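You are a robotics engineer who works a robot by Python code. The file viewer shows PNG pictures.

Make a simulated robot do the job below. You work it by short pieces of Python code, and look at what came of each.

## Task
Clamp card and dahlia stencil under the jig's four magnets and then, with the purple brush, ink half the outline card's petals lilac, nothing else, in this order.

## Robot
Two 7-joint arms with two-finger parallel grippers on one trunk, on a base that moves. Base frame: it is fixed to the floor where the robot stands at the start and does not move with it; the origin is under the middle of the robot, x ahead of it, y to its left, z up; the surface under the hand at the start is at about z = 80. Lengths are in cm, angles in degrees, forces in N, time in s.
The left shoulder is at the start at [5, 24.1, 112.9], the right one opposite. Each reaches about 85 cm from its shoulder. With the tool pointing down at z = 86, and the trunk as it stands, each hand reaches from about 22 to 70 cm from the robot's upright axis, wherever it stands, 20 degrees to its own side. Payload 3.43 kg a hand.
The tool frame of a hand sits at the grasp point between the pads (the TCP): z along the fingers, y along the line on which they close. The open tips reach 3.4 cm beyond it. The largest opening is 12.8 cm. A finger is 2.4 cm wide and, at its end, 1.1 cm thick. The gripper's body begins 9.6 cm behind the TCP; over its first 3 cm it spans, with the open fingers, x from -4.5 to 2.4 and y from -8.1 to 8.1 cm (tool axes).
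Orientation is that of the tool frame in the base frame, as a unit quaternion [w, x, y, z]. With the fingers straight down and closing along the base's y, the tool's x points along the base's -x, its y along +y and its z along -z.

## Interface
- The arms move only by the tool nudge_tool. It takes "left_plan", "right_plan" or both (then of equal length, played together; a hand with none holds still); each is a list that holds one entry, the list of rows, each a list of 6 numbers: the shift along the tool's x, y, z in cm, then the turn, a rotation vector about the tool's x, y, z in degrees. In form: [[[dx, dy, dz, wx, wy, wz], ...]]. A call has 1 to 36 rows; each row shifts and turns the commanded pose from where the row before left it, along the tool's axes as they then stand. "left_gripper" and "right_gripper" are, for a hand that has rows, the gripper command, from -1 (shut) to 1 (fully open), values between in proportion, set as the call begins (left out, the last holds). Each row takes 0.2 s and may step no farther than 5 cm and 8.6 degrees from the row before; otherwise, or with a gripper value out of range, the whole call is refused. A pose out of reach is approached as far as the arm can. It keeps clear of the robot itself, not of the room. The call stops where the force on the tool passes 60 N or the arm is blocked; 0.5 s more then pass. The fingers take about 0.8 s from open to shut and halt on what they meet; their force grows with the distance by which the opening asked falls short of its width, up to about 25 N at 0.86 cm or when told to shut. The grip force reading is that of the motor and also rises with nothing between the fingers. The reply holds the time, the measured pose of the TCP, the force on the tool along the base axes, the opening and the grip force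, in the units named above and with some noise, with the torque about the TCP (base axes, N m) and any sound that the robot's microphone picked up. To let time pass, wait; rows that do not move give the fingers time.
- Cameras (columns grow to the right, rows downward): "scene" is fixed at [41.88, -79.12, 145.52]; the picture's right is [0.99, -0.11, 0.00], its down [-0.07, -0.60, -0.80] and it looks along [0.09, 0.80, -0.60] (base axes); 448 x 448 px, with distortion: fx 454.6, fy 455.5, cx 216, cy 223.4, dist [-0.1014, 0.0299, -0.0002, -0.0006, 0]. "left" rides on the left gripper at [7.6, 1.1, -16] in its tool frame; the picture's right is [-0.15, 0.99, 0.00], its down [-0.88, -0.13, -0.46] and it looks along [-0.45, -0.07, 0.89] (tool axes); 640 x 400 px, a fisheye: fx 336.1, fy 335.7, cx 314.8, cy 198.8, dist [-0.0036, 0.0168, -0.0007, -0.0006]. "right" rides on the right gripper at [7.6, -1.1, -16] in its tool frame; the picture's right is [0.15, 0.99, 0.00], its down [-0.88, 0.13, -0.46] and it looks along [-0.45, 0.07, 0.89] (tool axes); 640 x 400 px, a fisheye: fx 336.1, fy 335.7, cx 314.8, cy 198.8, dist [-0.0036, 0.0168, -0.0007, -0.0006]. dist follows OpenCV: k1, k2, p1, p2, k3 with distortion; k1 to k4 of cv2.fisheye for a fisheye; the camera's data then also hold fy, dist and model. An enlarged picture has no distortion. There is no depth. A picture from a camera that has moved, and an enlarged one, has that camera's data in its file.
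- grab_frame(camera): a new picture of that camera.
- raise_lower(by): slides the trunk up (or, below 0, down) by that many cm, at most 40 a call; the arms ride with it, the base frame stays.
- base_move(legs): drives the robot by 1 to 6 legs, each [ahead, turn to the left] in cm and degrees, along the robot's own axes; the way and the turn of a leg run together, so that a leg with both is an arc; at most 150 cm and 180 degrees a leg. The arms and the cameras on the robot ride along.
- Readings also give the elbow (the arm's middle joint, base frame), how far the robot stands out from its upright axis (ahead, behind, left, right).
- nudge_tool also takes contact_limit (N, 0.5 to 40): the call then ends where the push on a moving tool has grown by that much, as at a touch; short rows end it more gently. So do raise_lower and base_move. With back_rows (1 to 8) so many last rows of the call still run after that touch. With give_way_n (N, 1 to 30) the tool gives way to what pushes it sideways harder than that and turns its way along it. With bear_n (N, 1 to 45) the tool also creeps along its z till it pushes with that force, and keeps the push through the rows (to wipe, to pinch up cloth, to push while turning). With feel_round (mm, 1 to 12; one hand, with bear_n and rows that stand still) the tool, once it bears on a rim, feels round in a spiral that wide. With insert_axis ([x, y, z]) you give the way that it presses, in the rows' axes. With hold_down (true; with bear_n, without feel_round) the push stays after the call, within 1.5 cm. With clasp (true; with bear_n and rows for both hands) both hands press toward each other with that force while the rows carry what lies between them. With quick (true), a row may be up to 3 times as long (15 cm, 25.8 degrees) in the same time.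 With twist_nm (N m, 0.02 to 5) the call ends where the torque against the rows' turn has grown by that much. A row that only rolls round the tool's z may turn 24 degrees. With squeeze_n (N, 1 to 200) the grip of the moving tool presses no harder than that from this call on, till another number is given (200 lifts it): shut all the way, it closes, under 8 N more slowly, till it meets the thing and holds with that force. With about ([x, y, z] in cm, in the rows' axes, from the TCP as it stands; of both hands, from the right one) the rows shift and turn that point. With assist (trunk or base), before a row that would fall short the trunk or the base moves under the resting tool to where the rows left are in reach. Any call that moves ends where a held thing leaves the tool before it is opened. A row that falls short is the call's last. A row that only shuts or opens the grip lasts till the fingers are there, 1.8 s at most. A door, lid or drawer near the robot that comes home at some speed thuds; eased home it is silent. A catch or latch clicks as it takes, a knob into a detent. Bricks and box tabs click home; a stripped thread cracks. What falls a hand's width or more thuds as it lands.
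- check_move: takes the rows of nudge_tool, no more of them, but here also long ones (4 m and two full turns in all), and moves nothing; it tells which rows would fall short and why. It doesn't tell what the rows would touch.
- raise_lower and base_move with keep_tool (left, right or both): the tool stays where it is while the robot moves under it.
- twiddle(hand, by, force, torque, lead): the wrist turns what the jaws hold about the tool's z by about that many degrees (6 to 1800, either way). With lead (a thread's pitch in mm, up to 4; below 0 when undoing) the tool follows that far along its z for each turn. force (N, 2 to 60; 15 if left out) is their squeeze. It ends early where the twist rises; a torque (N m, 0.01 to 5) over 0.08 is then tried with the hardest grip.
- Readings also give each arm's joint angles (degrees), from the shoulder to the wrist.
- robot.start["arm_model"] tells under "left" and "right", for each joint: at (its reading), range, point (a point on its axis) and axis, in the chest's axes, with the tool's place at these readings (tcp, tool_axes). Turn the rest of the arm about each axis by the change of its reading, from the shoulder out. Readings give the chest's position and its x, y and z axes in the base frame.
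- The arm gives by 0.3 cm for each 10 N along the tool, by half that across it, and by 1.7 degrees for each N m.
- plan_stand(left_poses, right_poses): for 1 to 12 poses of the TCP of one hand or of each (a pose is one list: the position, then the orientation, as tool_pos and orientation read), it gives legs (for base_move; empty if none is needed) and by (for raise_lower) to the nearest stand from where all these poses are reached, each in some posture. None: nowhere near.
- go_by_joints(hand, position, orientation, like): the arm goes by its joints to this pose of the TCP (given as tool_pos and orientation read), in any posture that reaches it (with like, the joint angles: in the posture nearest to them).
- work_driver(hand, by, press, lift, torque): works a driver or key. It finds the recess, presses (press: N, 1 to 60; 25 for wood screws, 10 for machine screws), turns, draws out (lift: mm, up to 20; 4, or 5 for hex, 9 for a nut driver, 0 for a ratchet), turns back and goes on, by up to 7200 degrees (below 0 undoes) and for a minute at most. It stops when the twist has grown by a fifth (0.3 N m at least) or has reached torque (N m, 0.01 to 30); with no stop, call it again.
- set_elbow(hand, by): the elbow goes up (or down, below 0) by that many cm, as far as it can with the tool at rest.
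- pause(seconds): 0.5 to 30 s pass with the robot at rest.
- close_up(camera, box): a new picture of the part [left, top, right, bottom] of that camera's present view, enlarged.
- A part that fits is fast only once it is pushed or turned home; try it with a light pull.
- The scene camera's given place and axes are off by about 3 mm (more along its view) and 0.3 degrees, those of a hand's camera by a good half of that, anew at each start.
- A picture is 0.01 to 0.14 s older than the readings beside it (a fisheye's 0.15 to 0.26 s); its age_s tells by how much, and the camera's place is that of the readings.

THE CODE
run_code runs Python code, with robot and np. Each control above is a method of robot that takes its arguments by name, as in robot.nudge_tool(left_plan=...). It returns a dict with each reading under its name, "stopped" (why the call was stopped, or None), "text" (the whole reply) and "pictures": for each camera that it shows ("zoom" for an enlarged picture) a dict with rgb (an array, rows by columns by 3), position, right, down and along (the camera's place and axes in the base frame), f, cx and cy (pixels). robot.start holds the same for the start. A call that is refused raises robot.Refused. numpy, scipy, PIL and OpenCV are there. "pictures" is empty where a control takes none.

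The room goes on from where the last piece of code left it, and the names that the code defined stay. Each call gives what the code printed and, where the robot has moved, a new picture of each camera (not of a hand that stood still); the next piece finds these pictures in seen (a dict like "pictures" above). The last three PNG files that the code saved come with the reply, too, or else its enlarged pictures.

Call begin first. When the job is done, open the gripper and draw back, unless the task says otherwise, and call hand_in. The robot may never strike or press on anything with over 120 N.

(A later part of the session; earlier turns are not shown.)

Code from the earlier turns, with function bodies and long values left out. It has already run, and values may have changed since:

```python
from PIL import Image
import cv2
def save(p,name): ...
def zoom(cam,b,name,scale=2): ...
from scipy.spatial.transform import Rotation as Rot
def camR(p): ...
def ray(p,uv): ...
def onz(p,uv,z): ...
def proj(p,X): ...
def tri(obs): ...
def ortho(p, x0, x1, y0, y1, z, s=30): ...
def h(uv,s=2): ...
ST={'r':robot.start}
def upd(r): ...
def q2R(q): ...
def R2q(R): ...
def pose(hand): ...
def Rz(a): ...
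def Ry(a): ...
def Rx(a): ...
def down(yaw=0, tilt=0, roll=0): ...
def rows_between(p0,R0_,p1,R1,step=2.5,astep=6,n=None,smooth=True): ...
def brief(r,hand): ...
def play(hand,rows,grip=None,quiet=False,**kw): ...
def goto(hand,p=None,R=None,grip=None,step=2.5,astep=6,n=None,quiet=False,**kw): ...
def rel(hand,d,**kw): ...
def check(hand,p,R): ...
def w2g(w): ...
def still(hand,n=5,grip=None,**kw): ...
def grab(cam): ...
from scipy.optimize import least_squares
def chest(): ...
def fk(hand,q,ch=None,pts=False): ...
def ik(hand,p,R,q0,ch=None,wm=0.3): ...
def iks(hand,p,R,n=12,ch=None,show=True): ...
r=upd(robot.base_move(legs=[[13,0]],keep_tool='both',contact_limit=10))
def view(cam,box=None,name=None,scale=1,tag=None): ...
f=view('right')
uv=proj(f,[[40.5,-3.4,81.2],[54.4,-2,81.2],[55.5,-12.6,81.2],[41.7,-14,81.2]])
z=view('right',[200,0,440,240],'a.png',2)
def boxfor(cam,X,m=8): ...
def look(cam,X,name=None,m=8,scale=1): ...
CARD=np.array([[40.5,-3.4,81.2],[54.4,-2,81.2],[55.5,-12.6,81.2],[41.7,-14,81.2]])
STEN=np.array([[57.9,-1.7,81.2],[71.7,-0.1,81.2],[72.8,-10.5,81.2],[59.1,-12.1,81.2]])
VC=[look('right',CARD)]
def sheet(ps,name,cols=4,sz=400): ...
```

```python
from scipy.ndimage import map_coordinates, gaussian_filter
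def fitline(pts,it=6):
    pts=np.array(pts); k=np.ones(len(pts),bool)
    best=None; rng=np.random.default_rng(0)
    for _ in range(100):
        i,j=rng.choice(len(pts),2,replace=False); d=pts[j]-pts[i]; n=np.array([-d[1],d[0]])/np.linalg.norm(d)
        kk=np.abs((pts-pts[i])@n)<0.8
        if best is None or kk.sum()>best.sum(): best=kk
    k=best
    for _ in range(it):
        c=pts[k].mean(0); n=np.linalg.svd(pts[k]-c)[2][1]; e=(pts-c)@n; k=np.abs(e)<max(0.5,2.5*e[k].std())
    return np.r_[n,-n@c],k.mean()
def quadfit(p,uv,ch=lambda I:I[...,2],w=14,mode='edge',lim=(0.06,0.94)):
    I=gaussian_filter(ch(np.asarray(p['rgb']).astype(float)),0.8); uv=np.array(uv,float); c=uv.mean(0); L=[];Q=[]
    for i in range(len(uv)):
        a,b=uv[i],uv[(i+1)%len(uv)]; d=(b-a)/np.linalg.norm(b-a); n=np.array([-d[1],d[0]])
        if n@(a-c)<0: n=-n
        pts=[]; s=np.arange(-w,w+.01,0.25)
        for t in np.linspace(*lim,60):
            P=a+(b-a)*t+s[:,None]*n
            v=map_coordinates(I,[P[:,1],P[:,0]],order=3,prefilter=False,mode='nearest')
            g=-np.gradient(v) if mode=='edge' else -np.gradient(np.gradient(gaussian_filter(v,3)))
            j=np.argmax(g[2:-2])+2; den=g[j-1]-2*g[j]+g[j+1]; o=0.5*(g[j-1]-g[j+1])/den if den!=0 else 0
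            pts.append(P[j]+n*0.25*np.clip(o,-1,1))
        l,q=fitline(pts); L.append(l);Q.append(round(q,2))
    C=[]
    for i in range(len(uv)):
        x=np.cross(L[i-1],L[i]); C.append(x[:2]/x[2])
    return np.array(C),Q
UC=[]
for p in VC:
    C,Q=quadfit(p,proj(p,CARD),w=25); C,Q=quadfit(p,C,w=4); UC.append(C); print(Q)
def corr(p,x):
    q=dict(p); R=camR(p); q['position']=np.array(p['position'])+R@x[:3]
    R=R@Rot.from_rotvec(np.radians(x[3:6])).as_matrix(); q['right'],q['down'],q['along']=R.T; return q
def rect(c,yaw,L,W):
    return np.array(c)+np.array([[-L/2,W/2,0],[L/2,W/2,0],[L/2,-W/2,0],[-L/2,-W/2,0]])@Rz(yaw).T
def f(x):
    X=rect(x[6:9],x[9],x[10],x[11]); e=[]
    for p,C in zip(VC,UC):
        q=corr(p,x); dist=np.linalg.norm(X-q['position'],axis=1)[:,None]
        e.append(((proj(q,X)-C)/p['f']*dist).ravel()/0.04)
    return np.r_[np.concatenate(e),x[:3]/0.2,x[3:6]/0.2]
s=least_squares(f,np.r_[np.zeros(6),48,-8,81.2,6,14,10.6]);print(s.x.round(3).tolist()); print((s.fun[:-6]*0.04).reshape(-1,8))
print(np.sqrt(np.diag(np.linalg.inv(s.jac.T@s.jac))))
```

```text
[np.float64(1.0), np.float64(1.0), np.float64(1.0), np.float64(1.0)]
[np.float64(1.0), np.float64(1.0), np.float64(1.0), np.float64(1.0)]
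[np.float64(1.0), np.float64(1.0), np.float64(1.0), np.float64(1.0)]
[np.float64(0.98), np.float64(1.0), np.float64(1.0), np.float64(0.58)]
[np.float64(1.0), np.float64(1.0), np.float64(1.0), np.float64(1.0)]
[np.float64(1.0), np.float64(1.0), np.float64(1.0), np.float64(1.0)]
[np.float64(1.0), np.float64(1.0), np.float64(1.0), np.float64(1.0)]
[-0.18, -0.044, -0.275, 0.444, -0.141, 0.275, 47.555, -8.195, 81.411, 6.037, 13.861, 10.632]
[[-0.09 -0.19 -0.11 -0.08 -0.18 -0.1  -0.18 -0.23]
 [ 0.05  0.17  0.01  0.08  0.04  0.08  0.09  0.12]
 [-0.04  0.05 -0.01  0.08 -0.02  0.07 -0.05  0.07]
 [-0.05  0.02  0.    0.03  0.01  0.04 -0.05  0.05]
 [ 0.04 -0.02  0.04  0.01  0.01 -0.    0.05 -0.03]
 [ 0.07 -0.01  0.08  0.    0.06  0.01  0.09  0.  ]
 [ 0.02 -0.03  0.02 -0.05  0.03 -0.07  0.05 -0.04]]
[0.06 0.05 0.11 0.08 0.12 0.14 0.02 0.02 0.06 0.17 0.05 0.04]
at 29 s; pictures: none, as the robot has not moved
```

```python
VCa,UCa=VC,UC
VC,UC=VCa[1:],UCa[1:]
s=least_squares(f,np.r_[np.zeros(6),48,-8,81.2,6,14,10.6]);print(s.x.round(3).tolist()); print((s.fun[:-6]*0.04).reshape(-1,8))
print(np.sqrt(np.diag(np.linalg.inv(s.jac.T@s.jac))))
for i in range(4):
    r=upd(robot.pause(seconds=0.5)); p=look('right',CARD)
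    C,Q=quadfit(p,proj(p,CARD),w=25); C,Q=quadfit(p,C,w=4)
    print(r['right_tool_pos'],r['right_orientation'],p['position'],np.array(p['along']).round(4).tolist(),p['age_s'],onz(corr(p,s.x),C,s.x[8]).mean(0).round(3).tolist())
```

```text
[-0.114, 0.038, -0.386, 0.498, -0.223, 0.315, 47.527, -8.196, 81.498, 5.96, 13.891, 10.654]
[[-0.    0.12 -0.02  0.06 -0.01  0.06  0.03  0.08]
 [-0.03  0.02 -0.02  0.07 -0.04  0.04 -0.06  0.02]
 [-0.03  0.01 -0.01  0.02  0.01  0.01 -0.05  0.02]
 [ 0.01 -0.07  0.02 -0.02 -0.02 -0.04  0.01 -0.09]
 [ 0.04 -0.02  0.05  0.01  0.03  0.02  0.06 -0.01]
 [ 0.01 -0.06  0.01 -0.06 -0.   -0.08  0.02 -0.08]]
[0.06 0.05 0.11 0.08 0.12 0.14 0.02 0.02 0.06 0.17 0.05 0.04]
[52.0, -8.17, 102.25] [0.004, -0.054, 0.999, 0.0] [ 44.41 -10.19 118.1 ] [0.447, 0.1173, -0.8868] 0.243 [47.573, -8.176, 81.498]
[52.0, -8.17, 102.25] [0.004, -0.054, 0.999, 0.0] [ 44.41 -10.19 118.1 ] [0.447, 0.1172, -0.8869] 0.252 [47.573, -8.177, 81.498]
[52.0, -8.17, 102.24] [0.004, -0.053, 0.999, 0.0] [ 44.41 -10.2  118.1 ] [0.447, 0.1172, -0.8869] 0.228 [47.572, -8.186, 81.498]
[52.0, -8.17, 102.24] [0.004, -0.053, 0.999, 0.0] [ 44.41 -10.2  118.1 ] [0.4469, 0.1172, -0.8869] 0.237 [47.571, -8.184, 81.498]
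at 31 s; pictures: scene, 051_zoom.png, 054_zoom.png, 057_zoom.png
```

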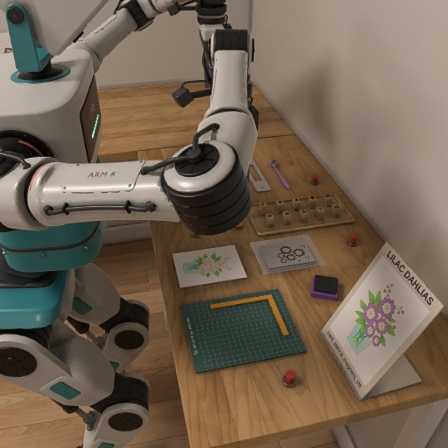

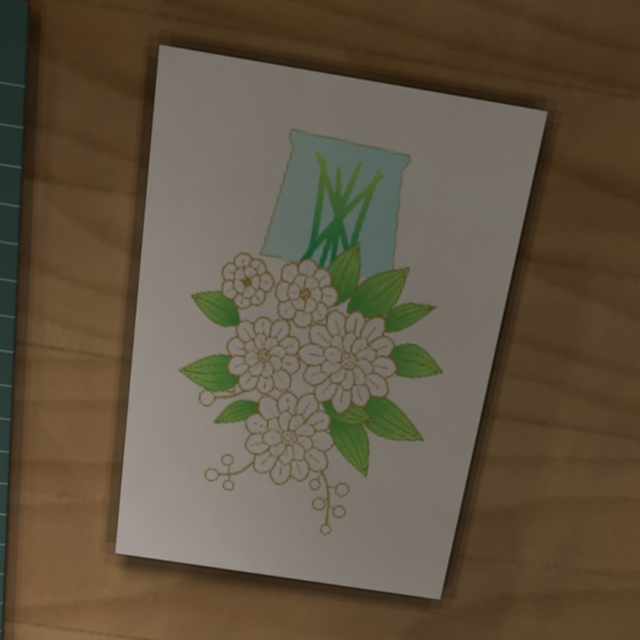

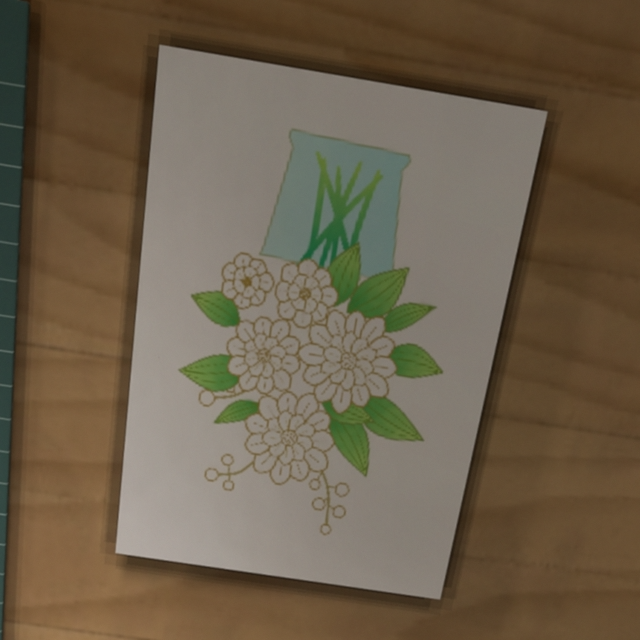

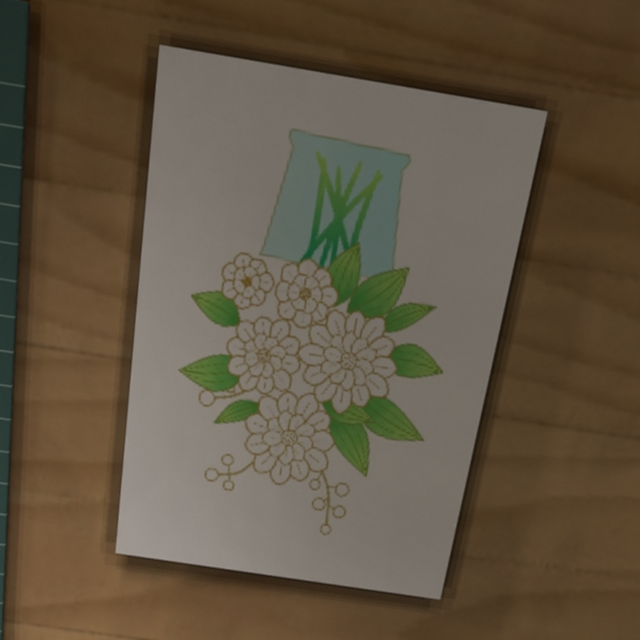

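```python
CAL={'right':s.x[:6].copy(),'left':np.zeros(6),'scene':np.zeros(6)}
def cc(p): return corr(p,CAL[p['cam']])
def settle(t=0.8): return upd(robot.pause(seconds=t))
FEN=np.array([[46.5,-17.8,80.5],[60,-16.5,80.5],[61.2,-28.5,80.5],[47.5,-29.5,80.5]])
VS=[];VF=[]
for p,R in [([66,-7,93],down(6)),([66,-7,93],down(45)),([66,-8,93],down(-30))]:
    goto('right',p,R); settle(); VS.append(look('right',STEN))
for p,R in [([56,-22,93],down(-30)),([56,-23,93],down(6)),([56,-22,93],down(45))]:
    goto('right',p,R); settle(); VF.append(look('right',FEN))
sheet(VS+VF,'a.png',3,640)
```

```text
t=33.2 right p=[65.85 -7.02 92.81] z=[-0.01, -0.001, -1.0] y=[-0.11, 0.994, 0.001] F=[0.1, -0.1, -0.1] w=12.81 gf=0.0 stop=None
t=36.1 right p=[65.94 -6.87 93.01] z=[0.001, -0.002, -1.0] y=[-0.709, 0.705, -0.002] F=[0.6, -0.2, -0.1] w=12.81 gf=0.0 stop=None
t=40.4 right p=[65.93 -7.96 93.05] z=[0.003, -0.003, -1.0] y=[0.5, 0.866, -0.001] F=[0.2, 0.2, 0.5] w=12.81 gf=0.0 stop=None
t=43.4 right p=[ 56.11 -21.88  93.06] z=[0.0, 0.0, -1.0] y=[0.499, 0.867, 0.0] F=[1.2, 0.7, 0.3] w=12.81 gf=0.0 stop=None
t=46.1 right p=[ 55.96 -23.12  92.8 ] z=[0.0, -0.004, -1.0] y=[-0.104, 0.995, -0.004] F=[0.0, 0.2, -0.3] w=12.81 gf=0.0 stop=None
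t=49.0 right p=[ 56.02 -22.04  93.05] z=[-0.003, 0.003, -1.0] y=[-0.709, 0.705, 0.004] F=[0.2, 0.5, -0.5] w=12.81 gf=0.0 stop=None
at 50 s; pictures: scene, right, a.png
```

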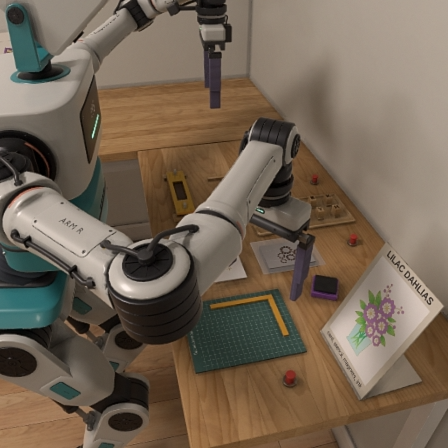

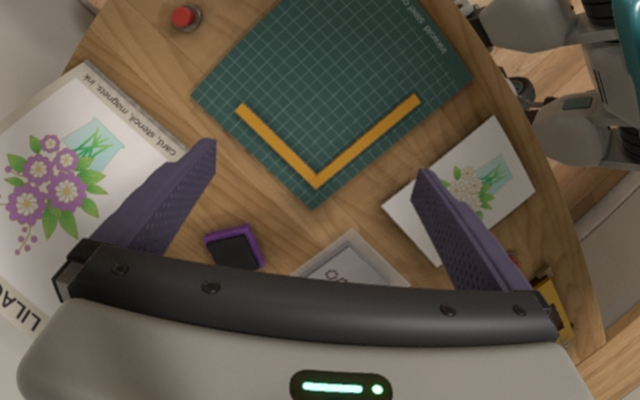

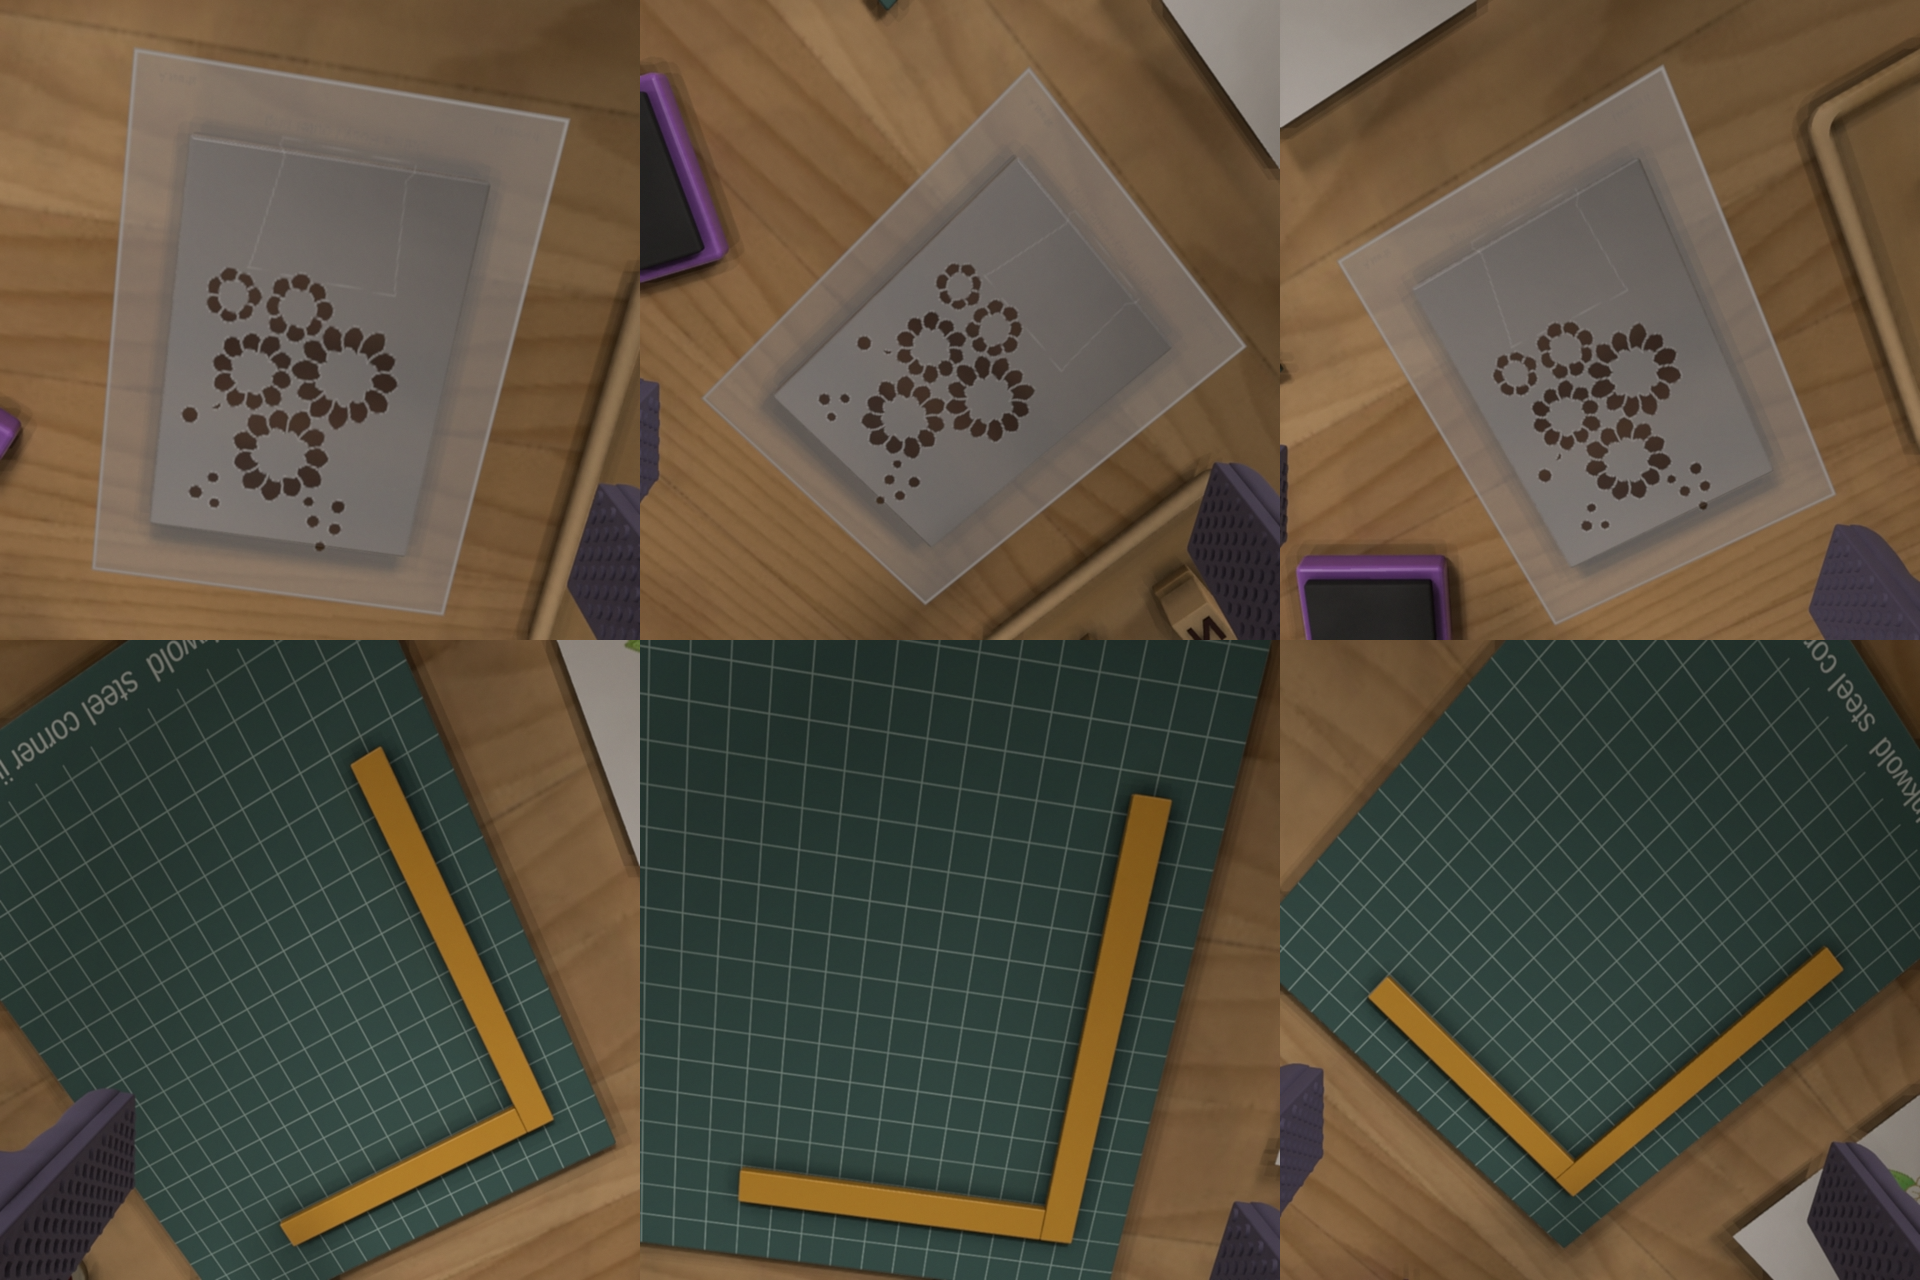

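```python
FU=[np.array([[352,765],[381,747],[553,1120],[296,1246],[280,1223],[515,1108]])-[0,640],
    np.array([[1132,795],[1171,800],[1071,1243],[739,1201],[740,1170],[1046,1211]])-[640,640],
    np.array([[1826,947],[1844,969],[1573,1196],[1369,996],[1388,977],[1573,1160]])-[1280,640]]
FP=[]
for j in range(6):
    X,e=tri([(cc(p),U[j]) for p,U in zip(VF,FU)]);FP.append(X);print(X,e)
FP=np.array(FP)
print('yaw',np.degrees(np.arctan2(*(FP[2]-FP[1])[[1,0]])),np.degrees(np.arctan2(*(FP[2]-FP[3])[[1,0]]))-90)
print('mat corner',tri([(cc(VF[0]),[615,1143-640]),(cc(VF[2]),[1564-1280,1247-640])]))
SU=[np.array([[569,120],[443,614],[93,568],[135,49]]),np.array([[1246,347],[925,604],[703,398],[1029,68]])-[640,0],np.array([[1663,66],[1835,493],[1556,624],[1339,261]])-[1280,0]]
US=[quadfit(p,U,w=4)[0] for p,U in zip(VS,SU)]
SP=np.array([tri([(cc(p),U[j]) for p,U in zip(VS,US)])[0] for j in range(4)]);print(SP,SP.mean(0),np.linalg.norm(SP-np.roll(SP,1,0),axis=1))
print('yaw',np.degrees(np.arctan2(*(SP[1]-SP[0]+SP[2]-SP[3])[[1,0]])))
z=view('right',[0,60,190,250],'a.png',2)
```

```text
[ 46.96 -19.89  80.68] [0.09 0.16 0.08]
[ 46.85 -18.93  80.87] [0.07 0.14 0.07]
[ 59.33 -17.64  80.87] [0.06 0.11 0.06]
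[ 60.46 -27.97  80.73] [0.07 0.14 0.08]
[ 59.4  -28.07  80.86] [0.1  0.15 0.08]
[ 58.52 -18.71  80.62] [0.06 0.11 0.06]
yaw 5.882264537395082 6.2544242975710915
mat corner (array([ 61.11, -15.78,  80.37]), array([0., 0.]))
[[ 57.55  -1.8   81.95]
 [ 71.14  -0.38  81.95]
 [ 72.35 -10.8   81.69]
 [ 58.64 -12.24  81.74]] [64.92 -6.31 81.83] [10.5  13.66 10.49 13.78]
yaw 5.9699215511176815
at 50 s; pictures: a.png
```

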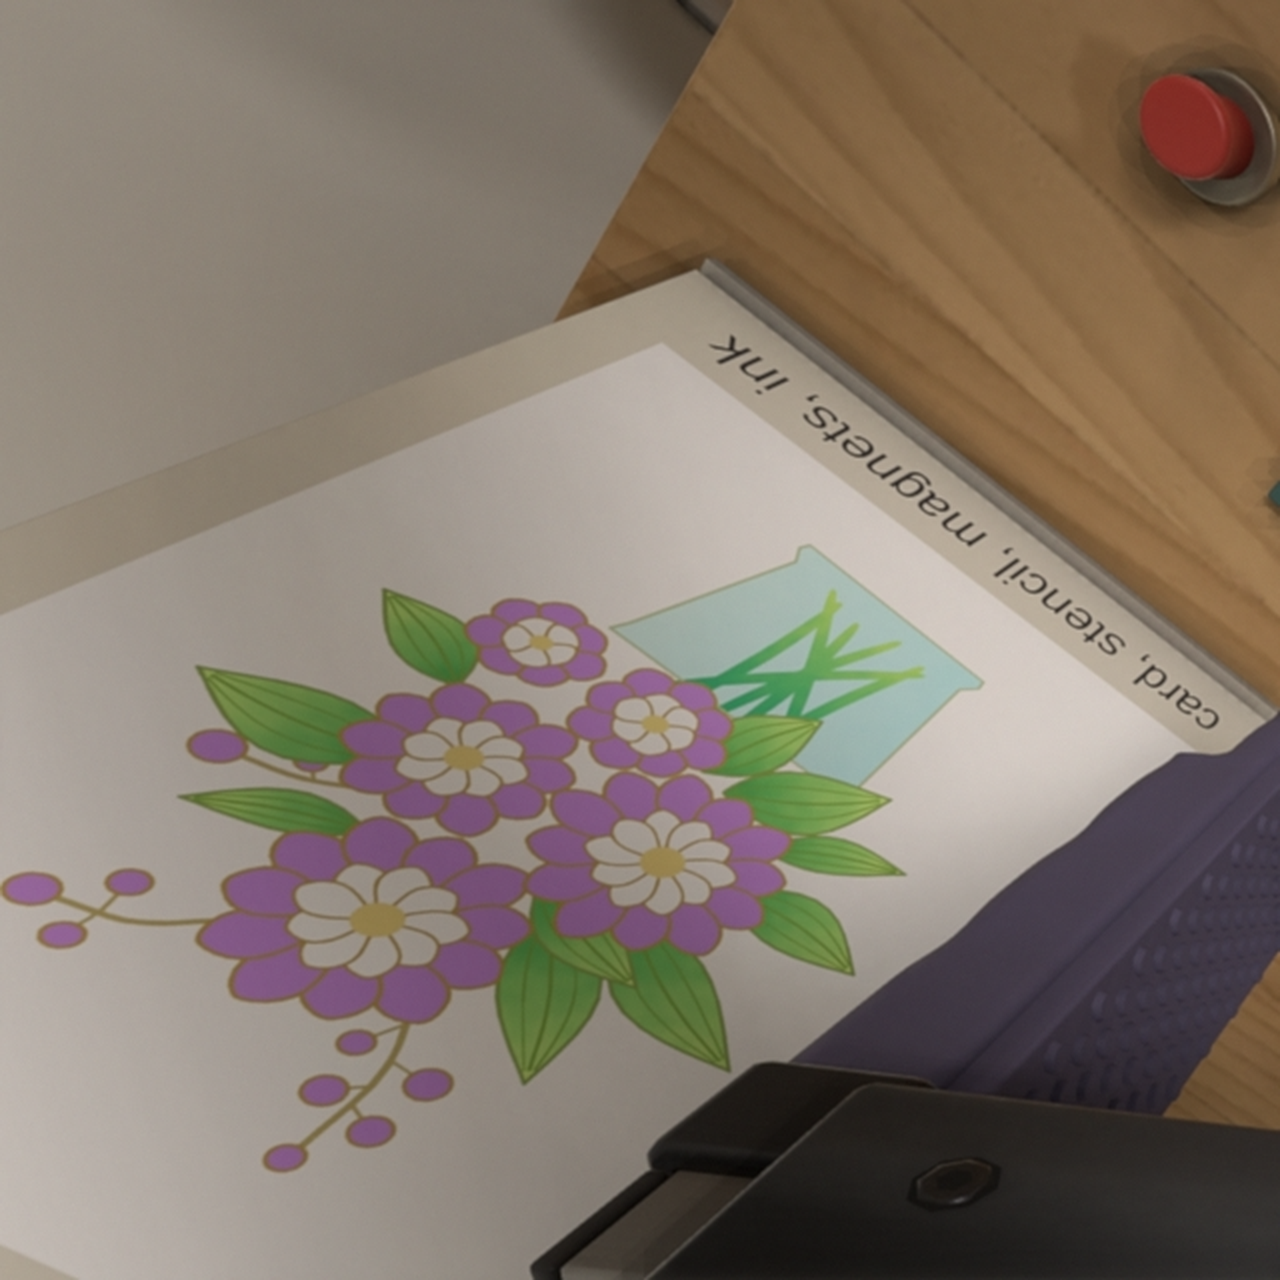

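```python
JY=6.0; JO=np.array([58.52,-18.68,0])
def J(u,v,z): return JO+Rz(JY)@np.array([u,v,0])+[0,0,z]
def toJ(X): return (np.asarray(X)-JO)@Rz(JY)
def fine(hand,p,R,it=2,tol=0.04,**kw):
    r=goto(hand,p,R,quiet=True,**kw)
    if r['stopped']: brief(r,hand); return r
    for i in range(it):
        settle(0.5); p0,R0_=pose(hand)
        if np.linalg.norm(p0-p)<tol and np.degrees(Rot.from_matrix(R0_.T@R).magnitude())<0.15: break
        goto(hand,p,R,quiet=True,n=1)
    r=settle(0.5); brief(r,hand); return r
goto('right',J(-8,-7,90),down(JY),grip=w2g(10.6))
fine('right',J(-8,-7,85),down(JY))
r=play('right',[[0,0,0.08,0,0,0]]*25,contact_limit=2.5)
print(r['text'])
r=settle(1.0);brief(r,'right');print(r['right_ft_torque'])
```

```text
t=52.0 right p=[ 51.34 -26.47  90.13] z=[0.004, 0.006, -1.0] y=[-0.104, 0.995, 0.006] F=[0.6, -0.7, -0.8] w=10.59 gf=0.1 stop=None
t=55.8 right p=[ 51.26 -26.59  84.98] z=[0.002, -0.002, -1.0] y=[-0.1, 0.995, -0.002] F=[-0.1, 0.0, 0.1] w=10.59 gf=0.0 stop=None
t=59.7 right p=[ 51.33 -26.55  83.86] z=[0.002, 0.0, -1.0] y=[-0.102, 0.995, -0.0] F=[0.2, 0.9, 0.8] w=10.59 gf=0.1 stop=stopped in row 17 (right hand): the force on the tool changed by as much as was asked; the commanded pose now lies on the row's line, as far along as the tool got
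time_s: 59.7
left_tool_pos: [52.17, 27.06, 107.92]
left_orientation: [0.0, -0.001, 1.0, 0.0]
left_force: [-0.2, -0.7, 0.0]
left_ft_torque: [-0.01, -0.01, -0.02]
left_gripper_width: 12.81
left_finger_force: 0.1
left_joint angles: [116.8, 56.7, -87.1, 107.2, -67.5, 109.2, -125.1]
left_elbow: [34.18, 49.07, 121.11]
right_tool_pos: [51.33, -26.55, 83.86]
right_orientation: [0.001, -0.051, 0.999, 0.0]
right_force: [0.2, 0.9, 0.8]
right_ft_torque: [0.02, 0.01, -0.01]
right_gripper_width: 10.59
right_finger_force: 0.1
right_joint angles: [83.5, 62.8, -92.3, 120.1, -96.7, 84.5, -128.2]
right_elbow: [33.65, -50.7, 110.73]
right joints allow a turn about the tool's z of: [300.0, -40.0]
trunk travel left (down, up): [-29.6, 10.5]
robot x, y, heading: [12.7, 0.43, 0.2]
stands out: [44.1, 28.0, 55.2, 57.0]
chest position: [12.83, 0.03, 112.48]
chest axes: [[1.0, 0.0008, 0.0001], [-0.0008, 1.0, 0.0], [-0.0001, 0.0, 1.0]]
stopped in row 17 (right hand): the force on the tool changed by as much as was asked; the commanded pose now lies on the row's line, as far along as the tool got
t=60.7 right p=[ 51.33 -26.54  83.87] z=[0.002, -0.002, -1.0] y=[-0.102, 0.995, -0.002] F=[0.7, 0.0, -0.4] w=10.59 gf=0.0 stop=None
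[0.02, 0.01, -0.01]
at 61 s; pictures: scene, right
```

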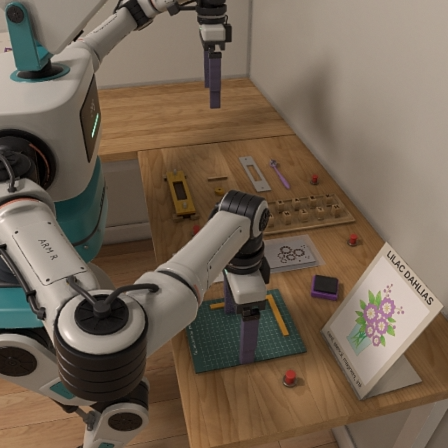

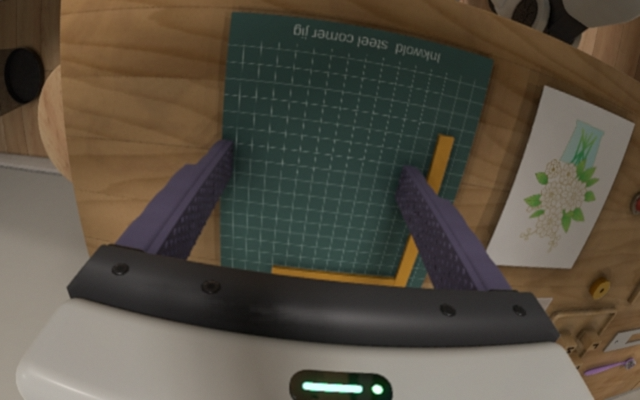

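```python
def fz(hand,n=5):
    r=still(hand,n,quiet=True); return np.array(r[hand+'_force']),np.array(r[hand+'_ft_torque']),np.array(r[hand+'_tool_pos'])
for i in range(4):
    play('right',[[0,0,0.04,0,0,0]],quiet=True); F,T,P=fz('right'); print(F,T,P)
    if F[2]>4: break
z=view('right',[370,130,470,230],'a.png',1)
z=view('right',[180,100,280,200],'b.png',1)
z=view('scene',[205,300,280,375],'c.png',2)
rel('right',[0,0,3])
```

```text
[ 0.8 -1.   2.1] [ 0.02  0.   -0.01] [ 51.34 -26.53  83.86]
[0.3 0.3 2.7] [0.03 0.04 0.01] [ 51.34 -26.53  83.86]
[-0.8  0.3  1.4] [0.05 0.03 0.03] [ 51.34 -26.53  83.86]
[-1.2 -1.4  5.6] [ 0.06  0.09 -0.01] [ 51.34 -26.53  83.86]
t=67.3 right p=[ 51.23 -26.7   86.76] z=[0.002, -0.002, -1.0] y=[-0.102, 0.995, -0.002] F=[-0.1, 0.5, -0.1] w=10.59 gf=0.1 stop=None
at 67 s; pictures: scene, right, a.png, b.png, c.png
```

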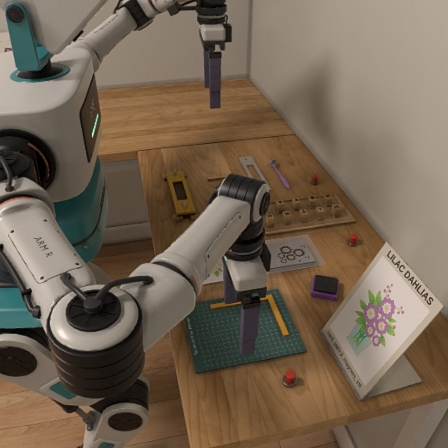

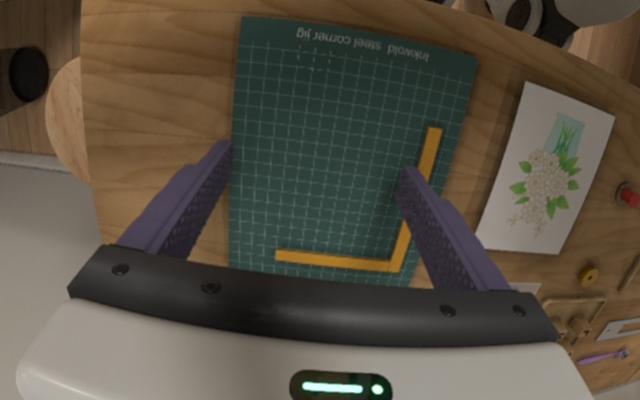

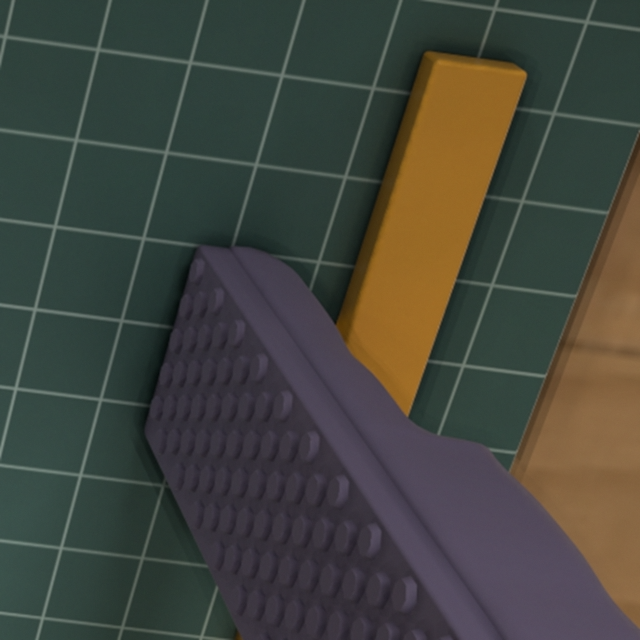

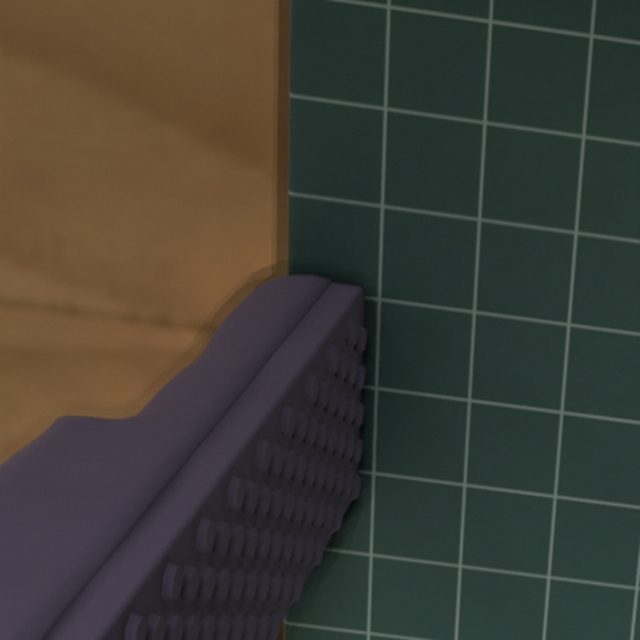

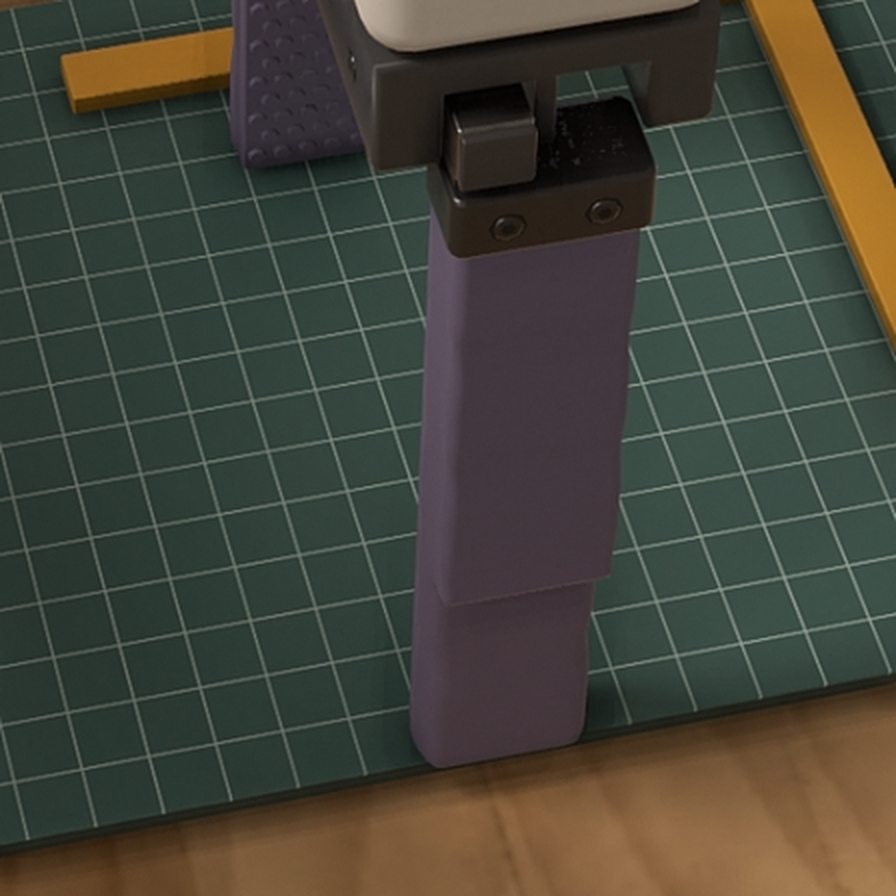

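```python
ZM=83.86
CC=np.array([47.55,-8.19,0]); SC=np.array([64.95,-6.3,0])
goto('right',J(-8,-7,89),down(JY))
goto('right',CC+[0,0,89],down(JY),grip=w2g(3))
fine('right',CC+[0,0,85.8],down(JY))
r=play('right',[[0,0,0.06,0,0,0]]*30,contact_limit=2.5)
for i in range(3):
    F,T,P=fz('right'); print(F,T,P)
    if F[2]>1.5: break
    play('right',[[0,0,0.04,0,0,0]],quiet=True)
rel('right',[0,0,4])
```

```text
t=67.9 right p=[ 51.36 -26.59  88.98] z=[0.004, -0.002, -1.0] y=[-0.102, 0.995, -0.002] F=[0.5, 0.4, 0.2] w=10.59 gf=0.3 stop=None
t=70.3 right p=[47.4  -8.23 89.25] z=[-0.004, 0.008, -1.0] y=[-0.106, 0.994, 0.008] F=[0.7, 0.2, 0.5] w=2.99 gf=0.2 stop=None
t=73.7 right p=[47.53 -8.27 85.81] z=[0.002, -0.002, -1.0] y=[-0.106, 0.994, -0.002] F=[0.3, -0.2, 0.8] w=2.99 gf=0.0 stop=None
t=77.3 right p=[47.55 -8.38 84.95] z=[0.002, -0.002, -1.0] y=[-0.106, 0.994, -0.002] F=[-0.1, -0.4, 0.2] w=2.99 gf=0.0 stop=stopped in row 15 (right hand): the force on the tool changed by as much as was asked; the commanded pose now lies on the row's line, as far along as the tool got
[ 0.1 -0.2  0.1] [-0.01 -0.01  0.02] [47.55 -8.37 84.96]
[ 0.2  0.2 -0.3] [ 0.01 -0.03 -0.02] [47.55 -8.37 84.96]
[-1.5 -0.4  2.1] [0.01 0.04 0.02] [47.55 -8.37 84.95]
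t=82.1 right p=[47.62 -8.33 88.86] z=[0.002, -0.002, -1.0] y=[-0.106, 0.994, -0.002] F=[0.3, 0.5, -0.7] w=2.96 gf=0.1 stop=None
at 82 s; pictures: scene, right
```

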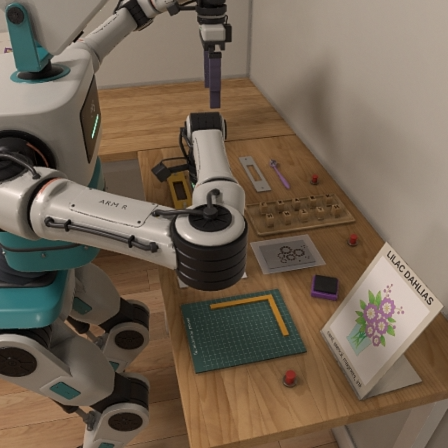

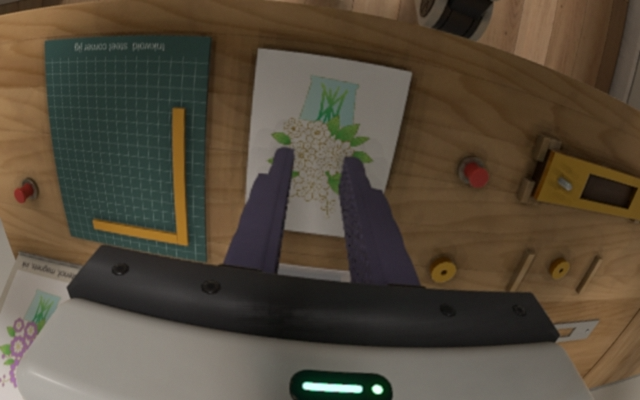

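```python
ZC=84.95
still('right',5,grip=w2g(11.8))
fine('right',CC+[0,0,86.0],down(JY))
fine('right',CC+[0,0,ZC-0.35],down(JY),step=0.3)
z=view('right',[190,20,470,300],'a.png',2)
```

```text
t=84.4 right p=[47.59 -8.33 88.88] z=[0.004, 0.006, -1.0] y=[-0.106, 0.994, 0.006] F=[0.2, 0.4, 0.8] w=11.83 gf=0.0 stop=None
t=87.8 right p=[47.65 -8.07 85.96] z=[-0.004, 0.006, -1.0] y=[-0.108, 0.994, 0.006] F=[-0.5, 0.6, 0.9] w=11.83 gf=0.0 stop=None
t=92.1 right p=[47.53 -8.2  84.63] z=[-0.0, 0.004, -1.0] y=[-0.1, 0.995, 0.004] F=[0.6, 0.3, 0.6] w=11.83 gf=0.1 stop=None
at 92 s; pictures: scene, right, a.png
```

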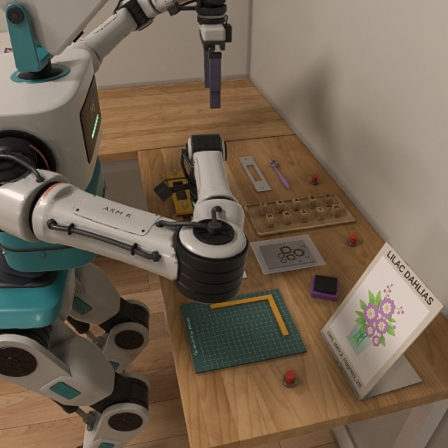

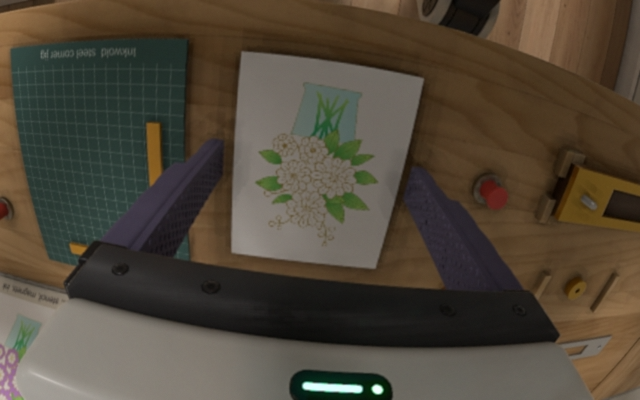

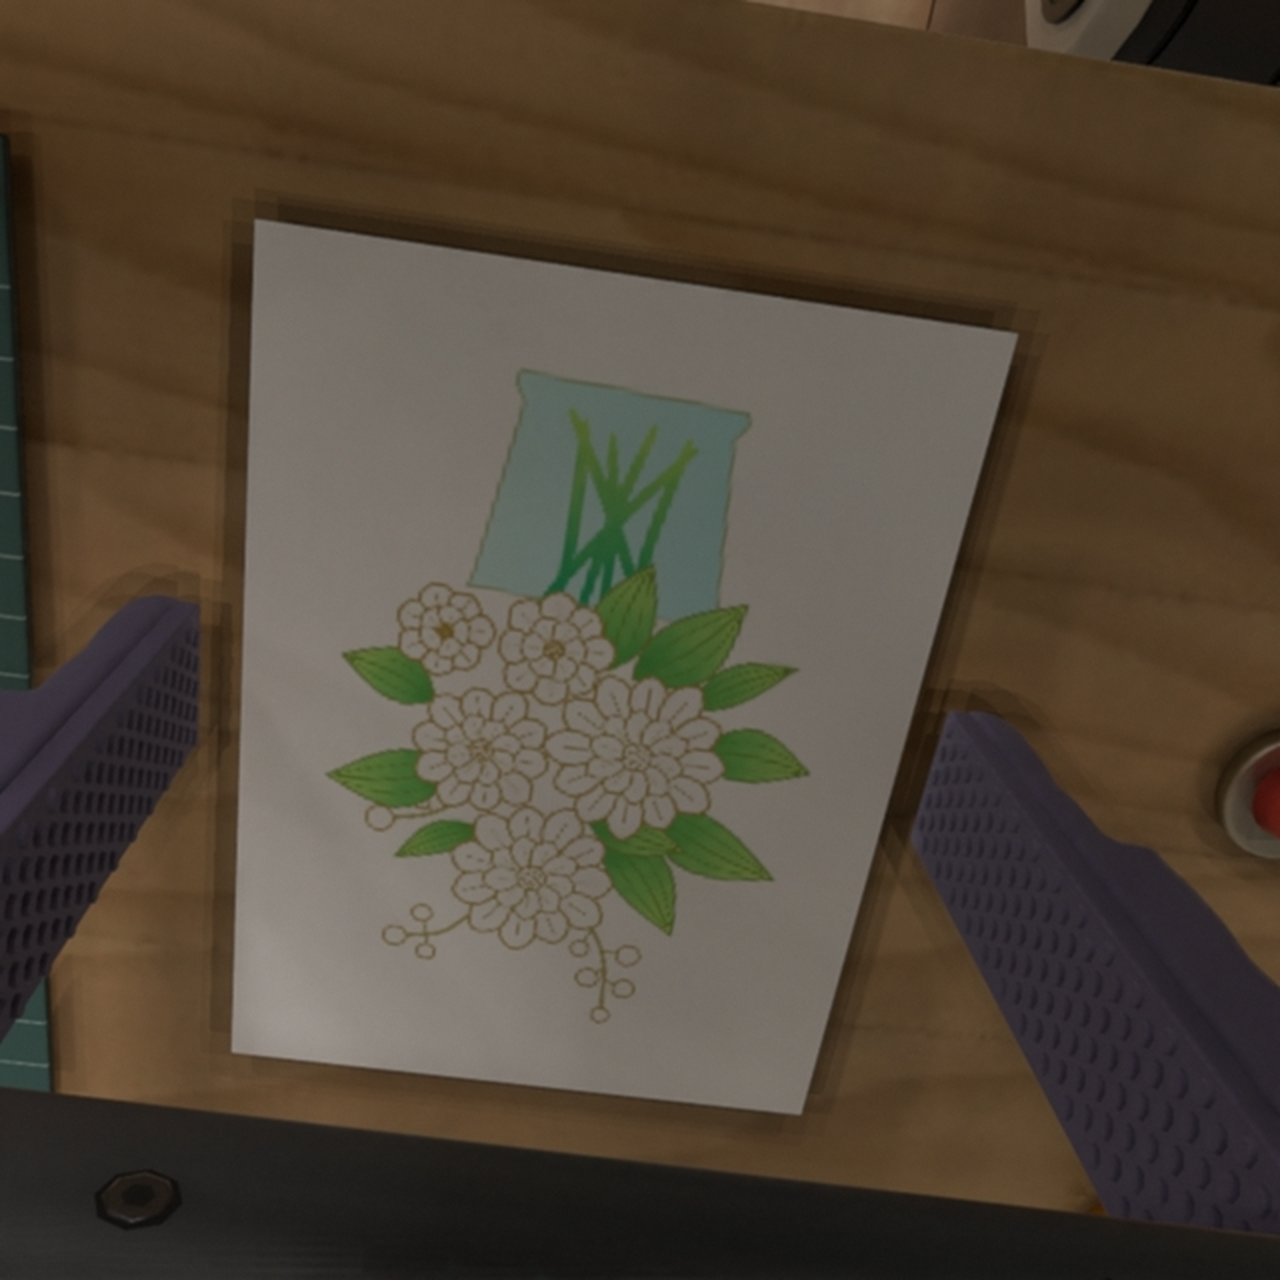

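```python
CARD0=z
r=still('right',8,grip=w2g(10.0),squeeze_n=3)
r=settle(1.0);brief(r,'right')
z=view('right',[190,20,470,300],'a.png',1.5)
```

```text
t=95.5 right p=[47.54 -8.2  84.63] z=[-0.0, 0.004, -1.0] y=[-0.1, 0.995, 0.004] F=[0.0, -0.8, 0.2] w=10.79 gf=4.1 stop=None
t=96.5 right p=[47.53 -8.2  84.63] z=[-0.0, 0.004, -1.0] y=[-0.1, 0.995, 0.004] F=[-0.3, 0.0, 0.4] w=10.79 gf=3.4 stop=None
at 97 s; pictures: scene, right, a.png
```

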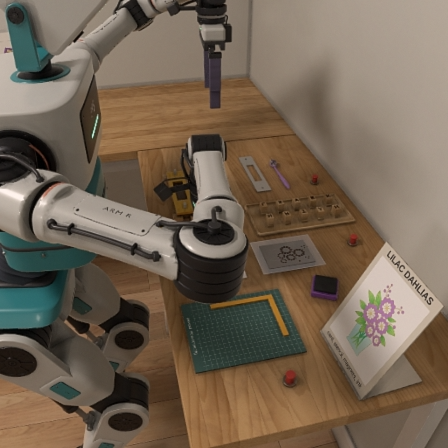

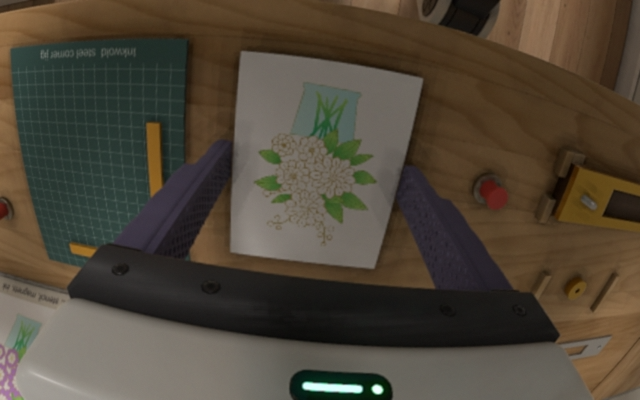

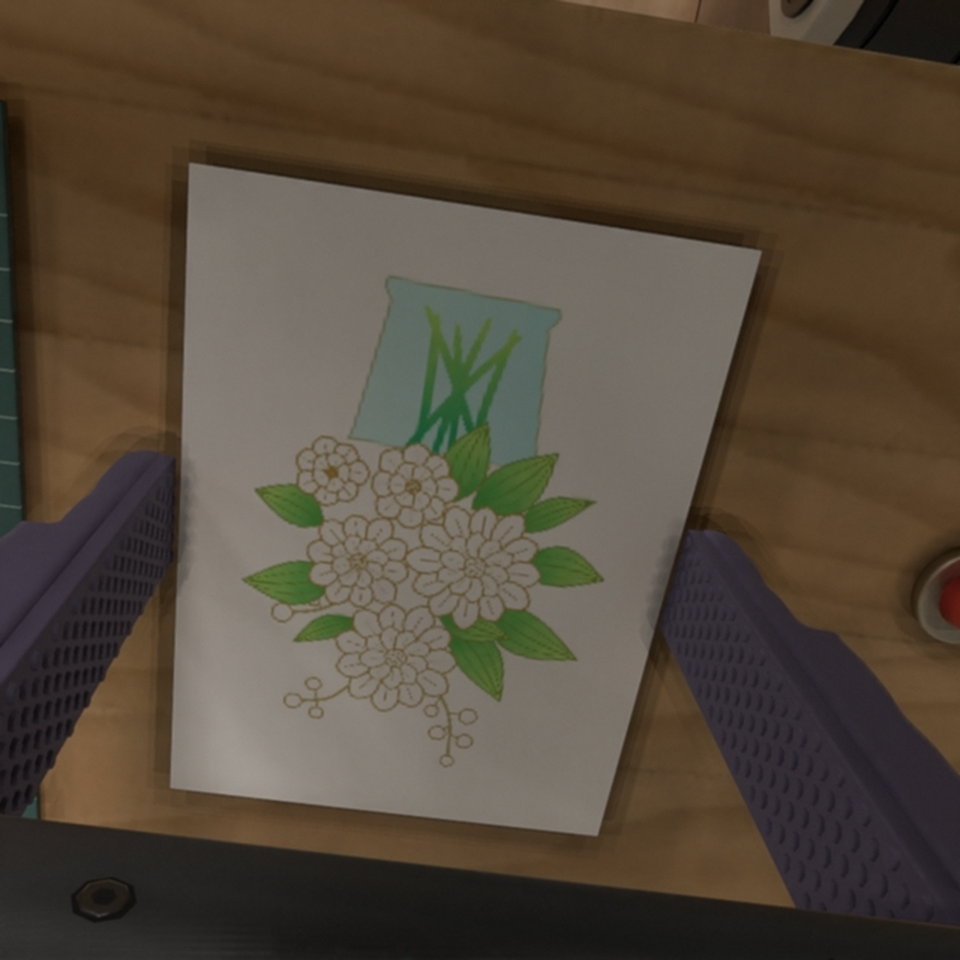

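```python
rel('right',[0,0,2.5],step=0.4)
r=settle(0.8);brief(r,'right')
z=view('right',[190,20,470,300],'a.png',1.5)
```

```text
t=98.6 right p=[47.56 -8.23 87.04] z=[-0.0, 0.002, -1.0] y=[-0.1, 0.995, 0.002] F=[-0.4, -0.2, 0.0] w=10.67 gf=1.0 stop=None
t=99.4 right p=[47.57 -8.22 87.04] z=[-0.0, 0.004, -1.0] y=[-0.1, 0.995, 0.004] F=[0.2, 0.0, -0.5] w=10.67 gf=1.0 stop=None
at 99 s; pictures: scene, right, a.png
```

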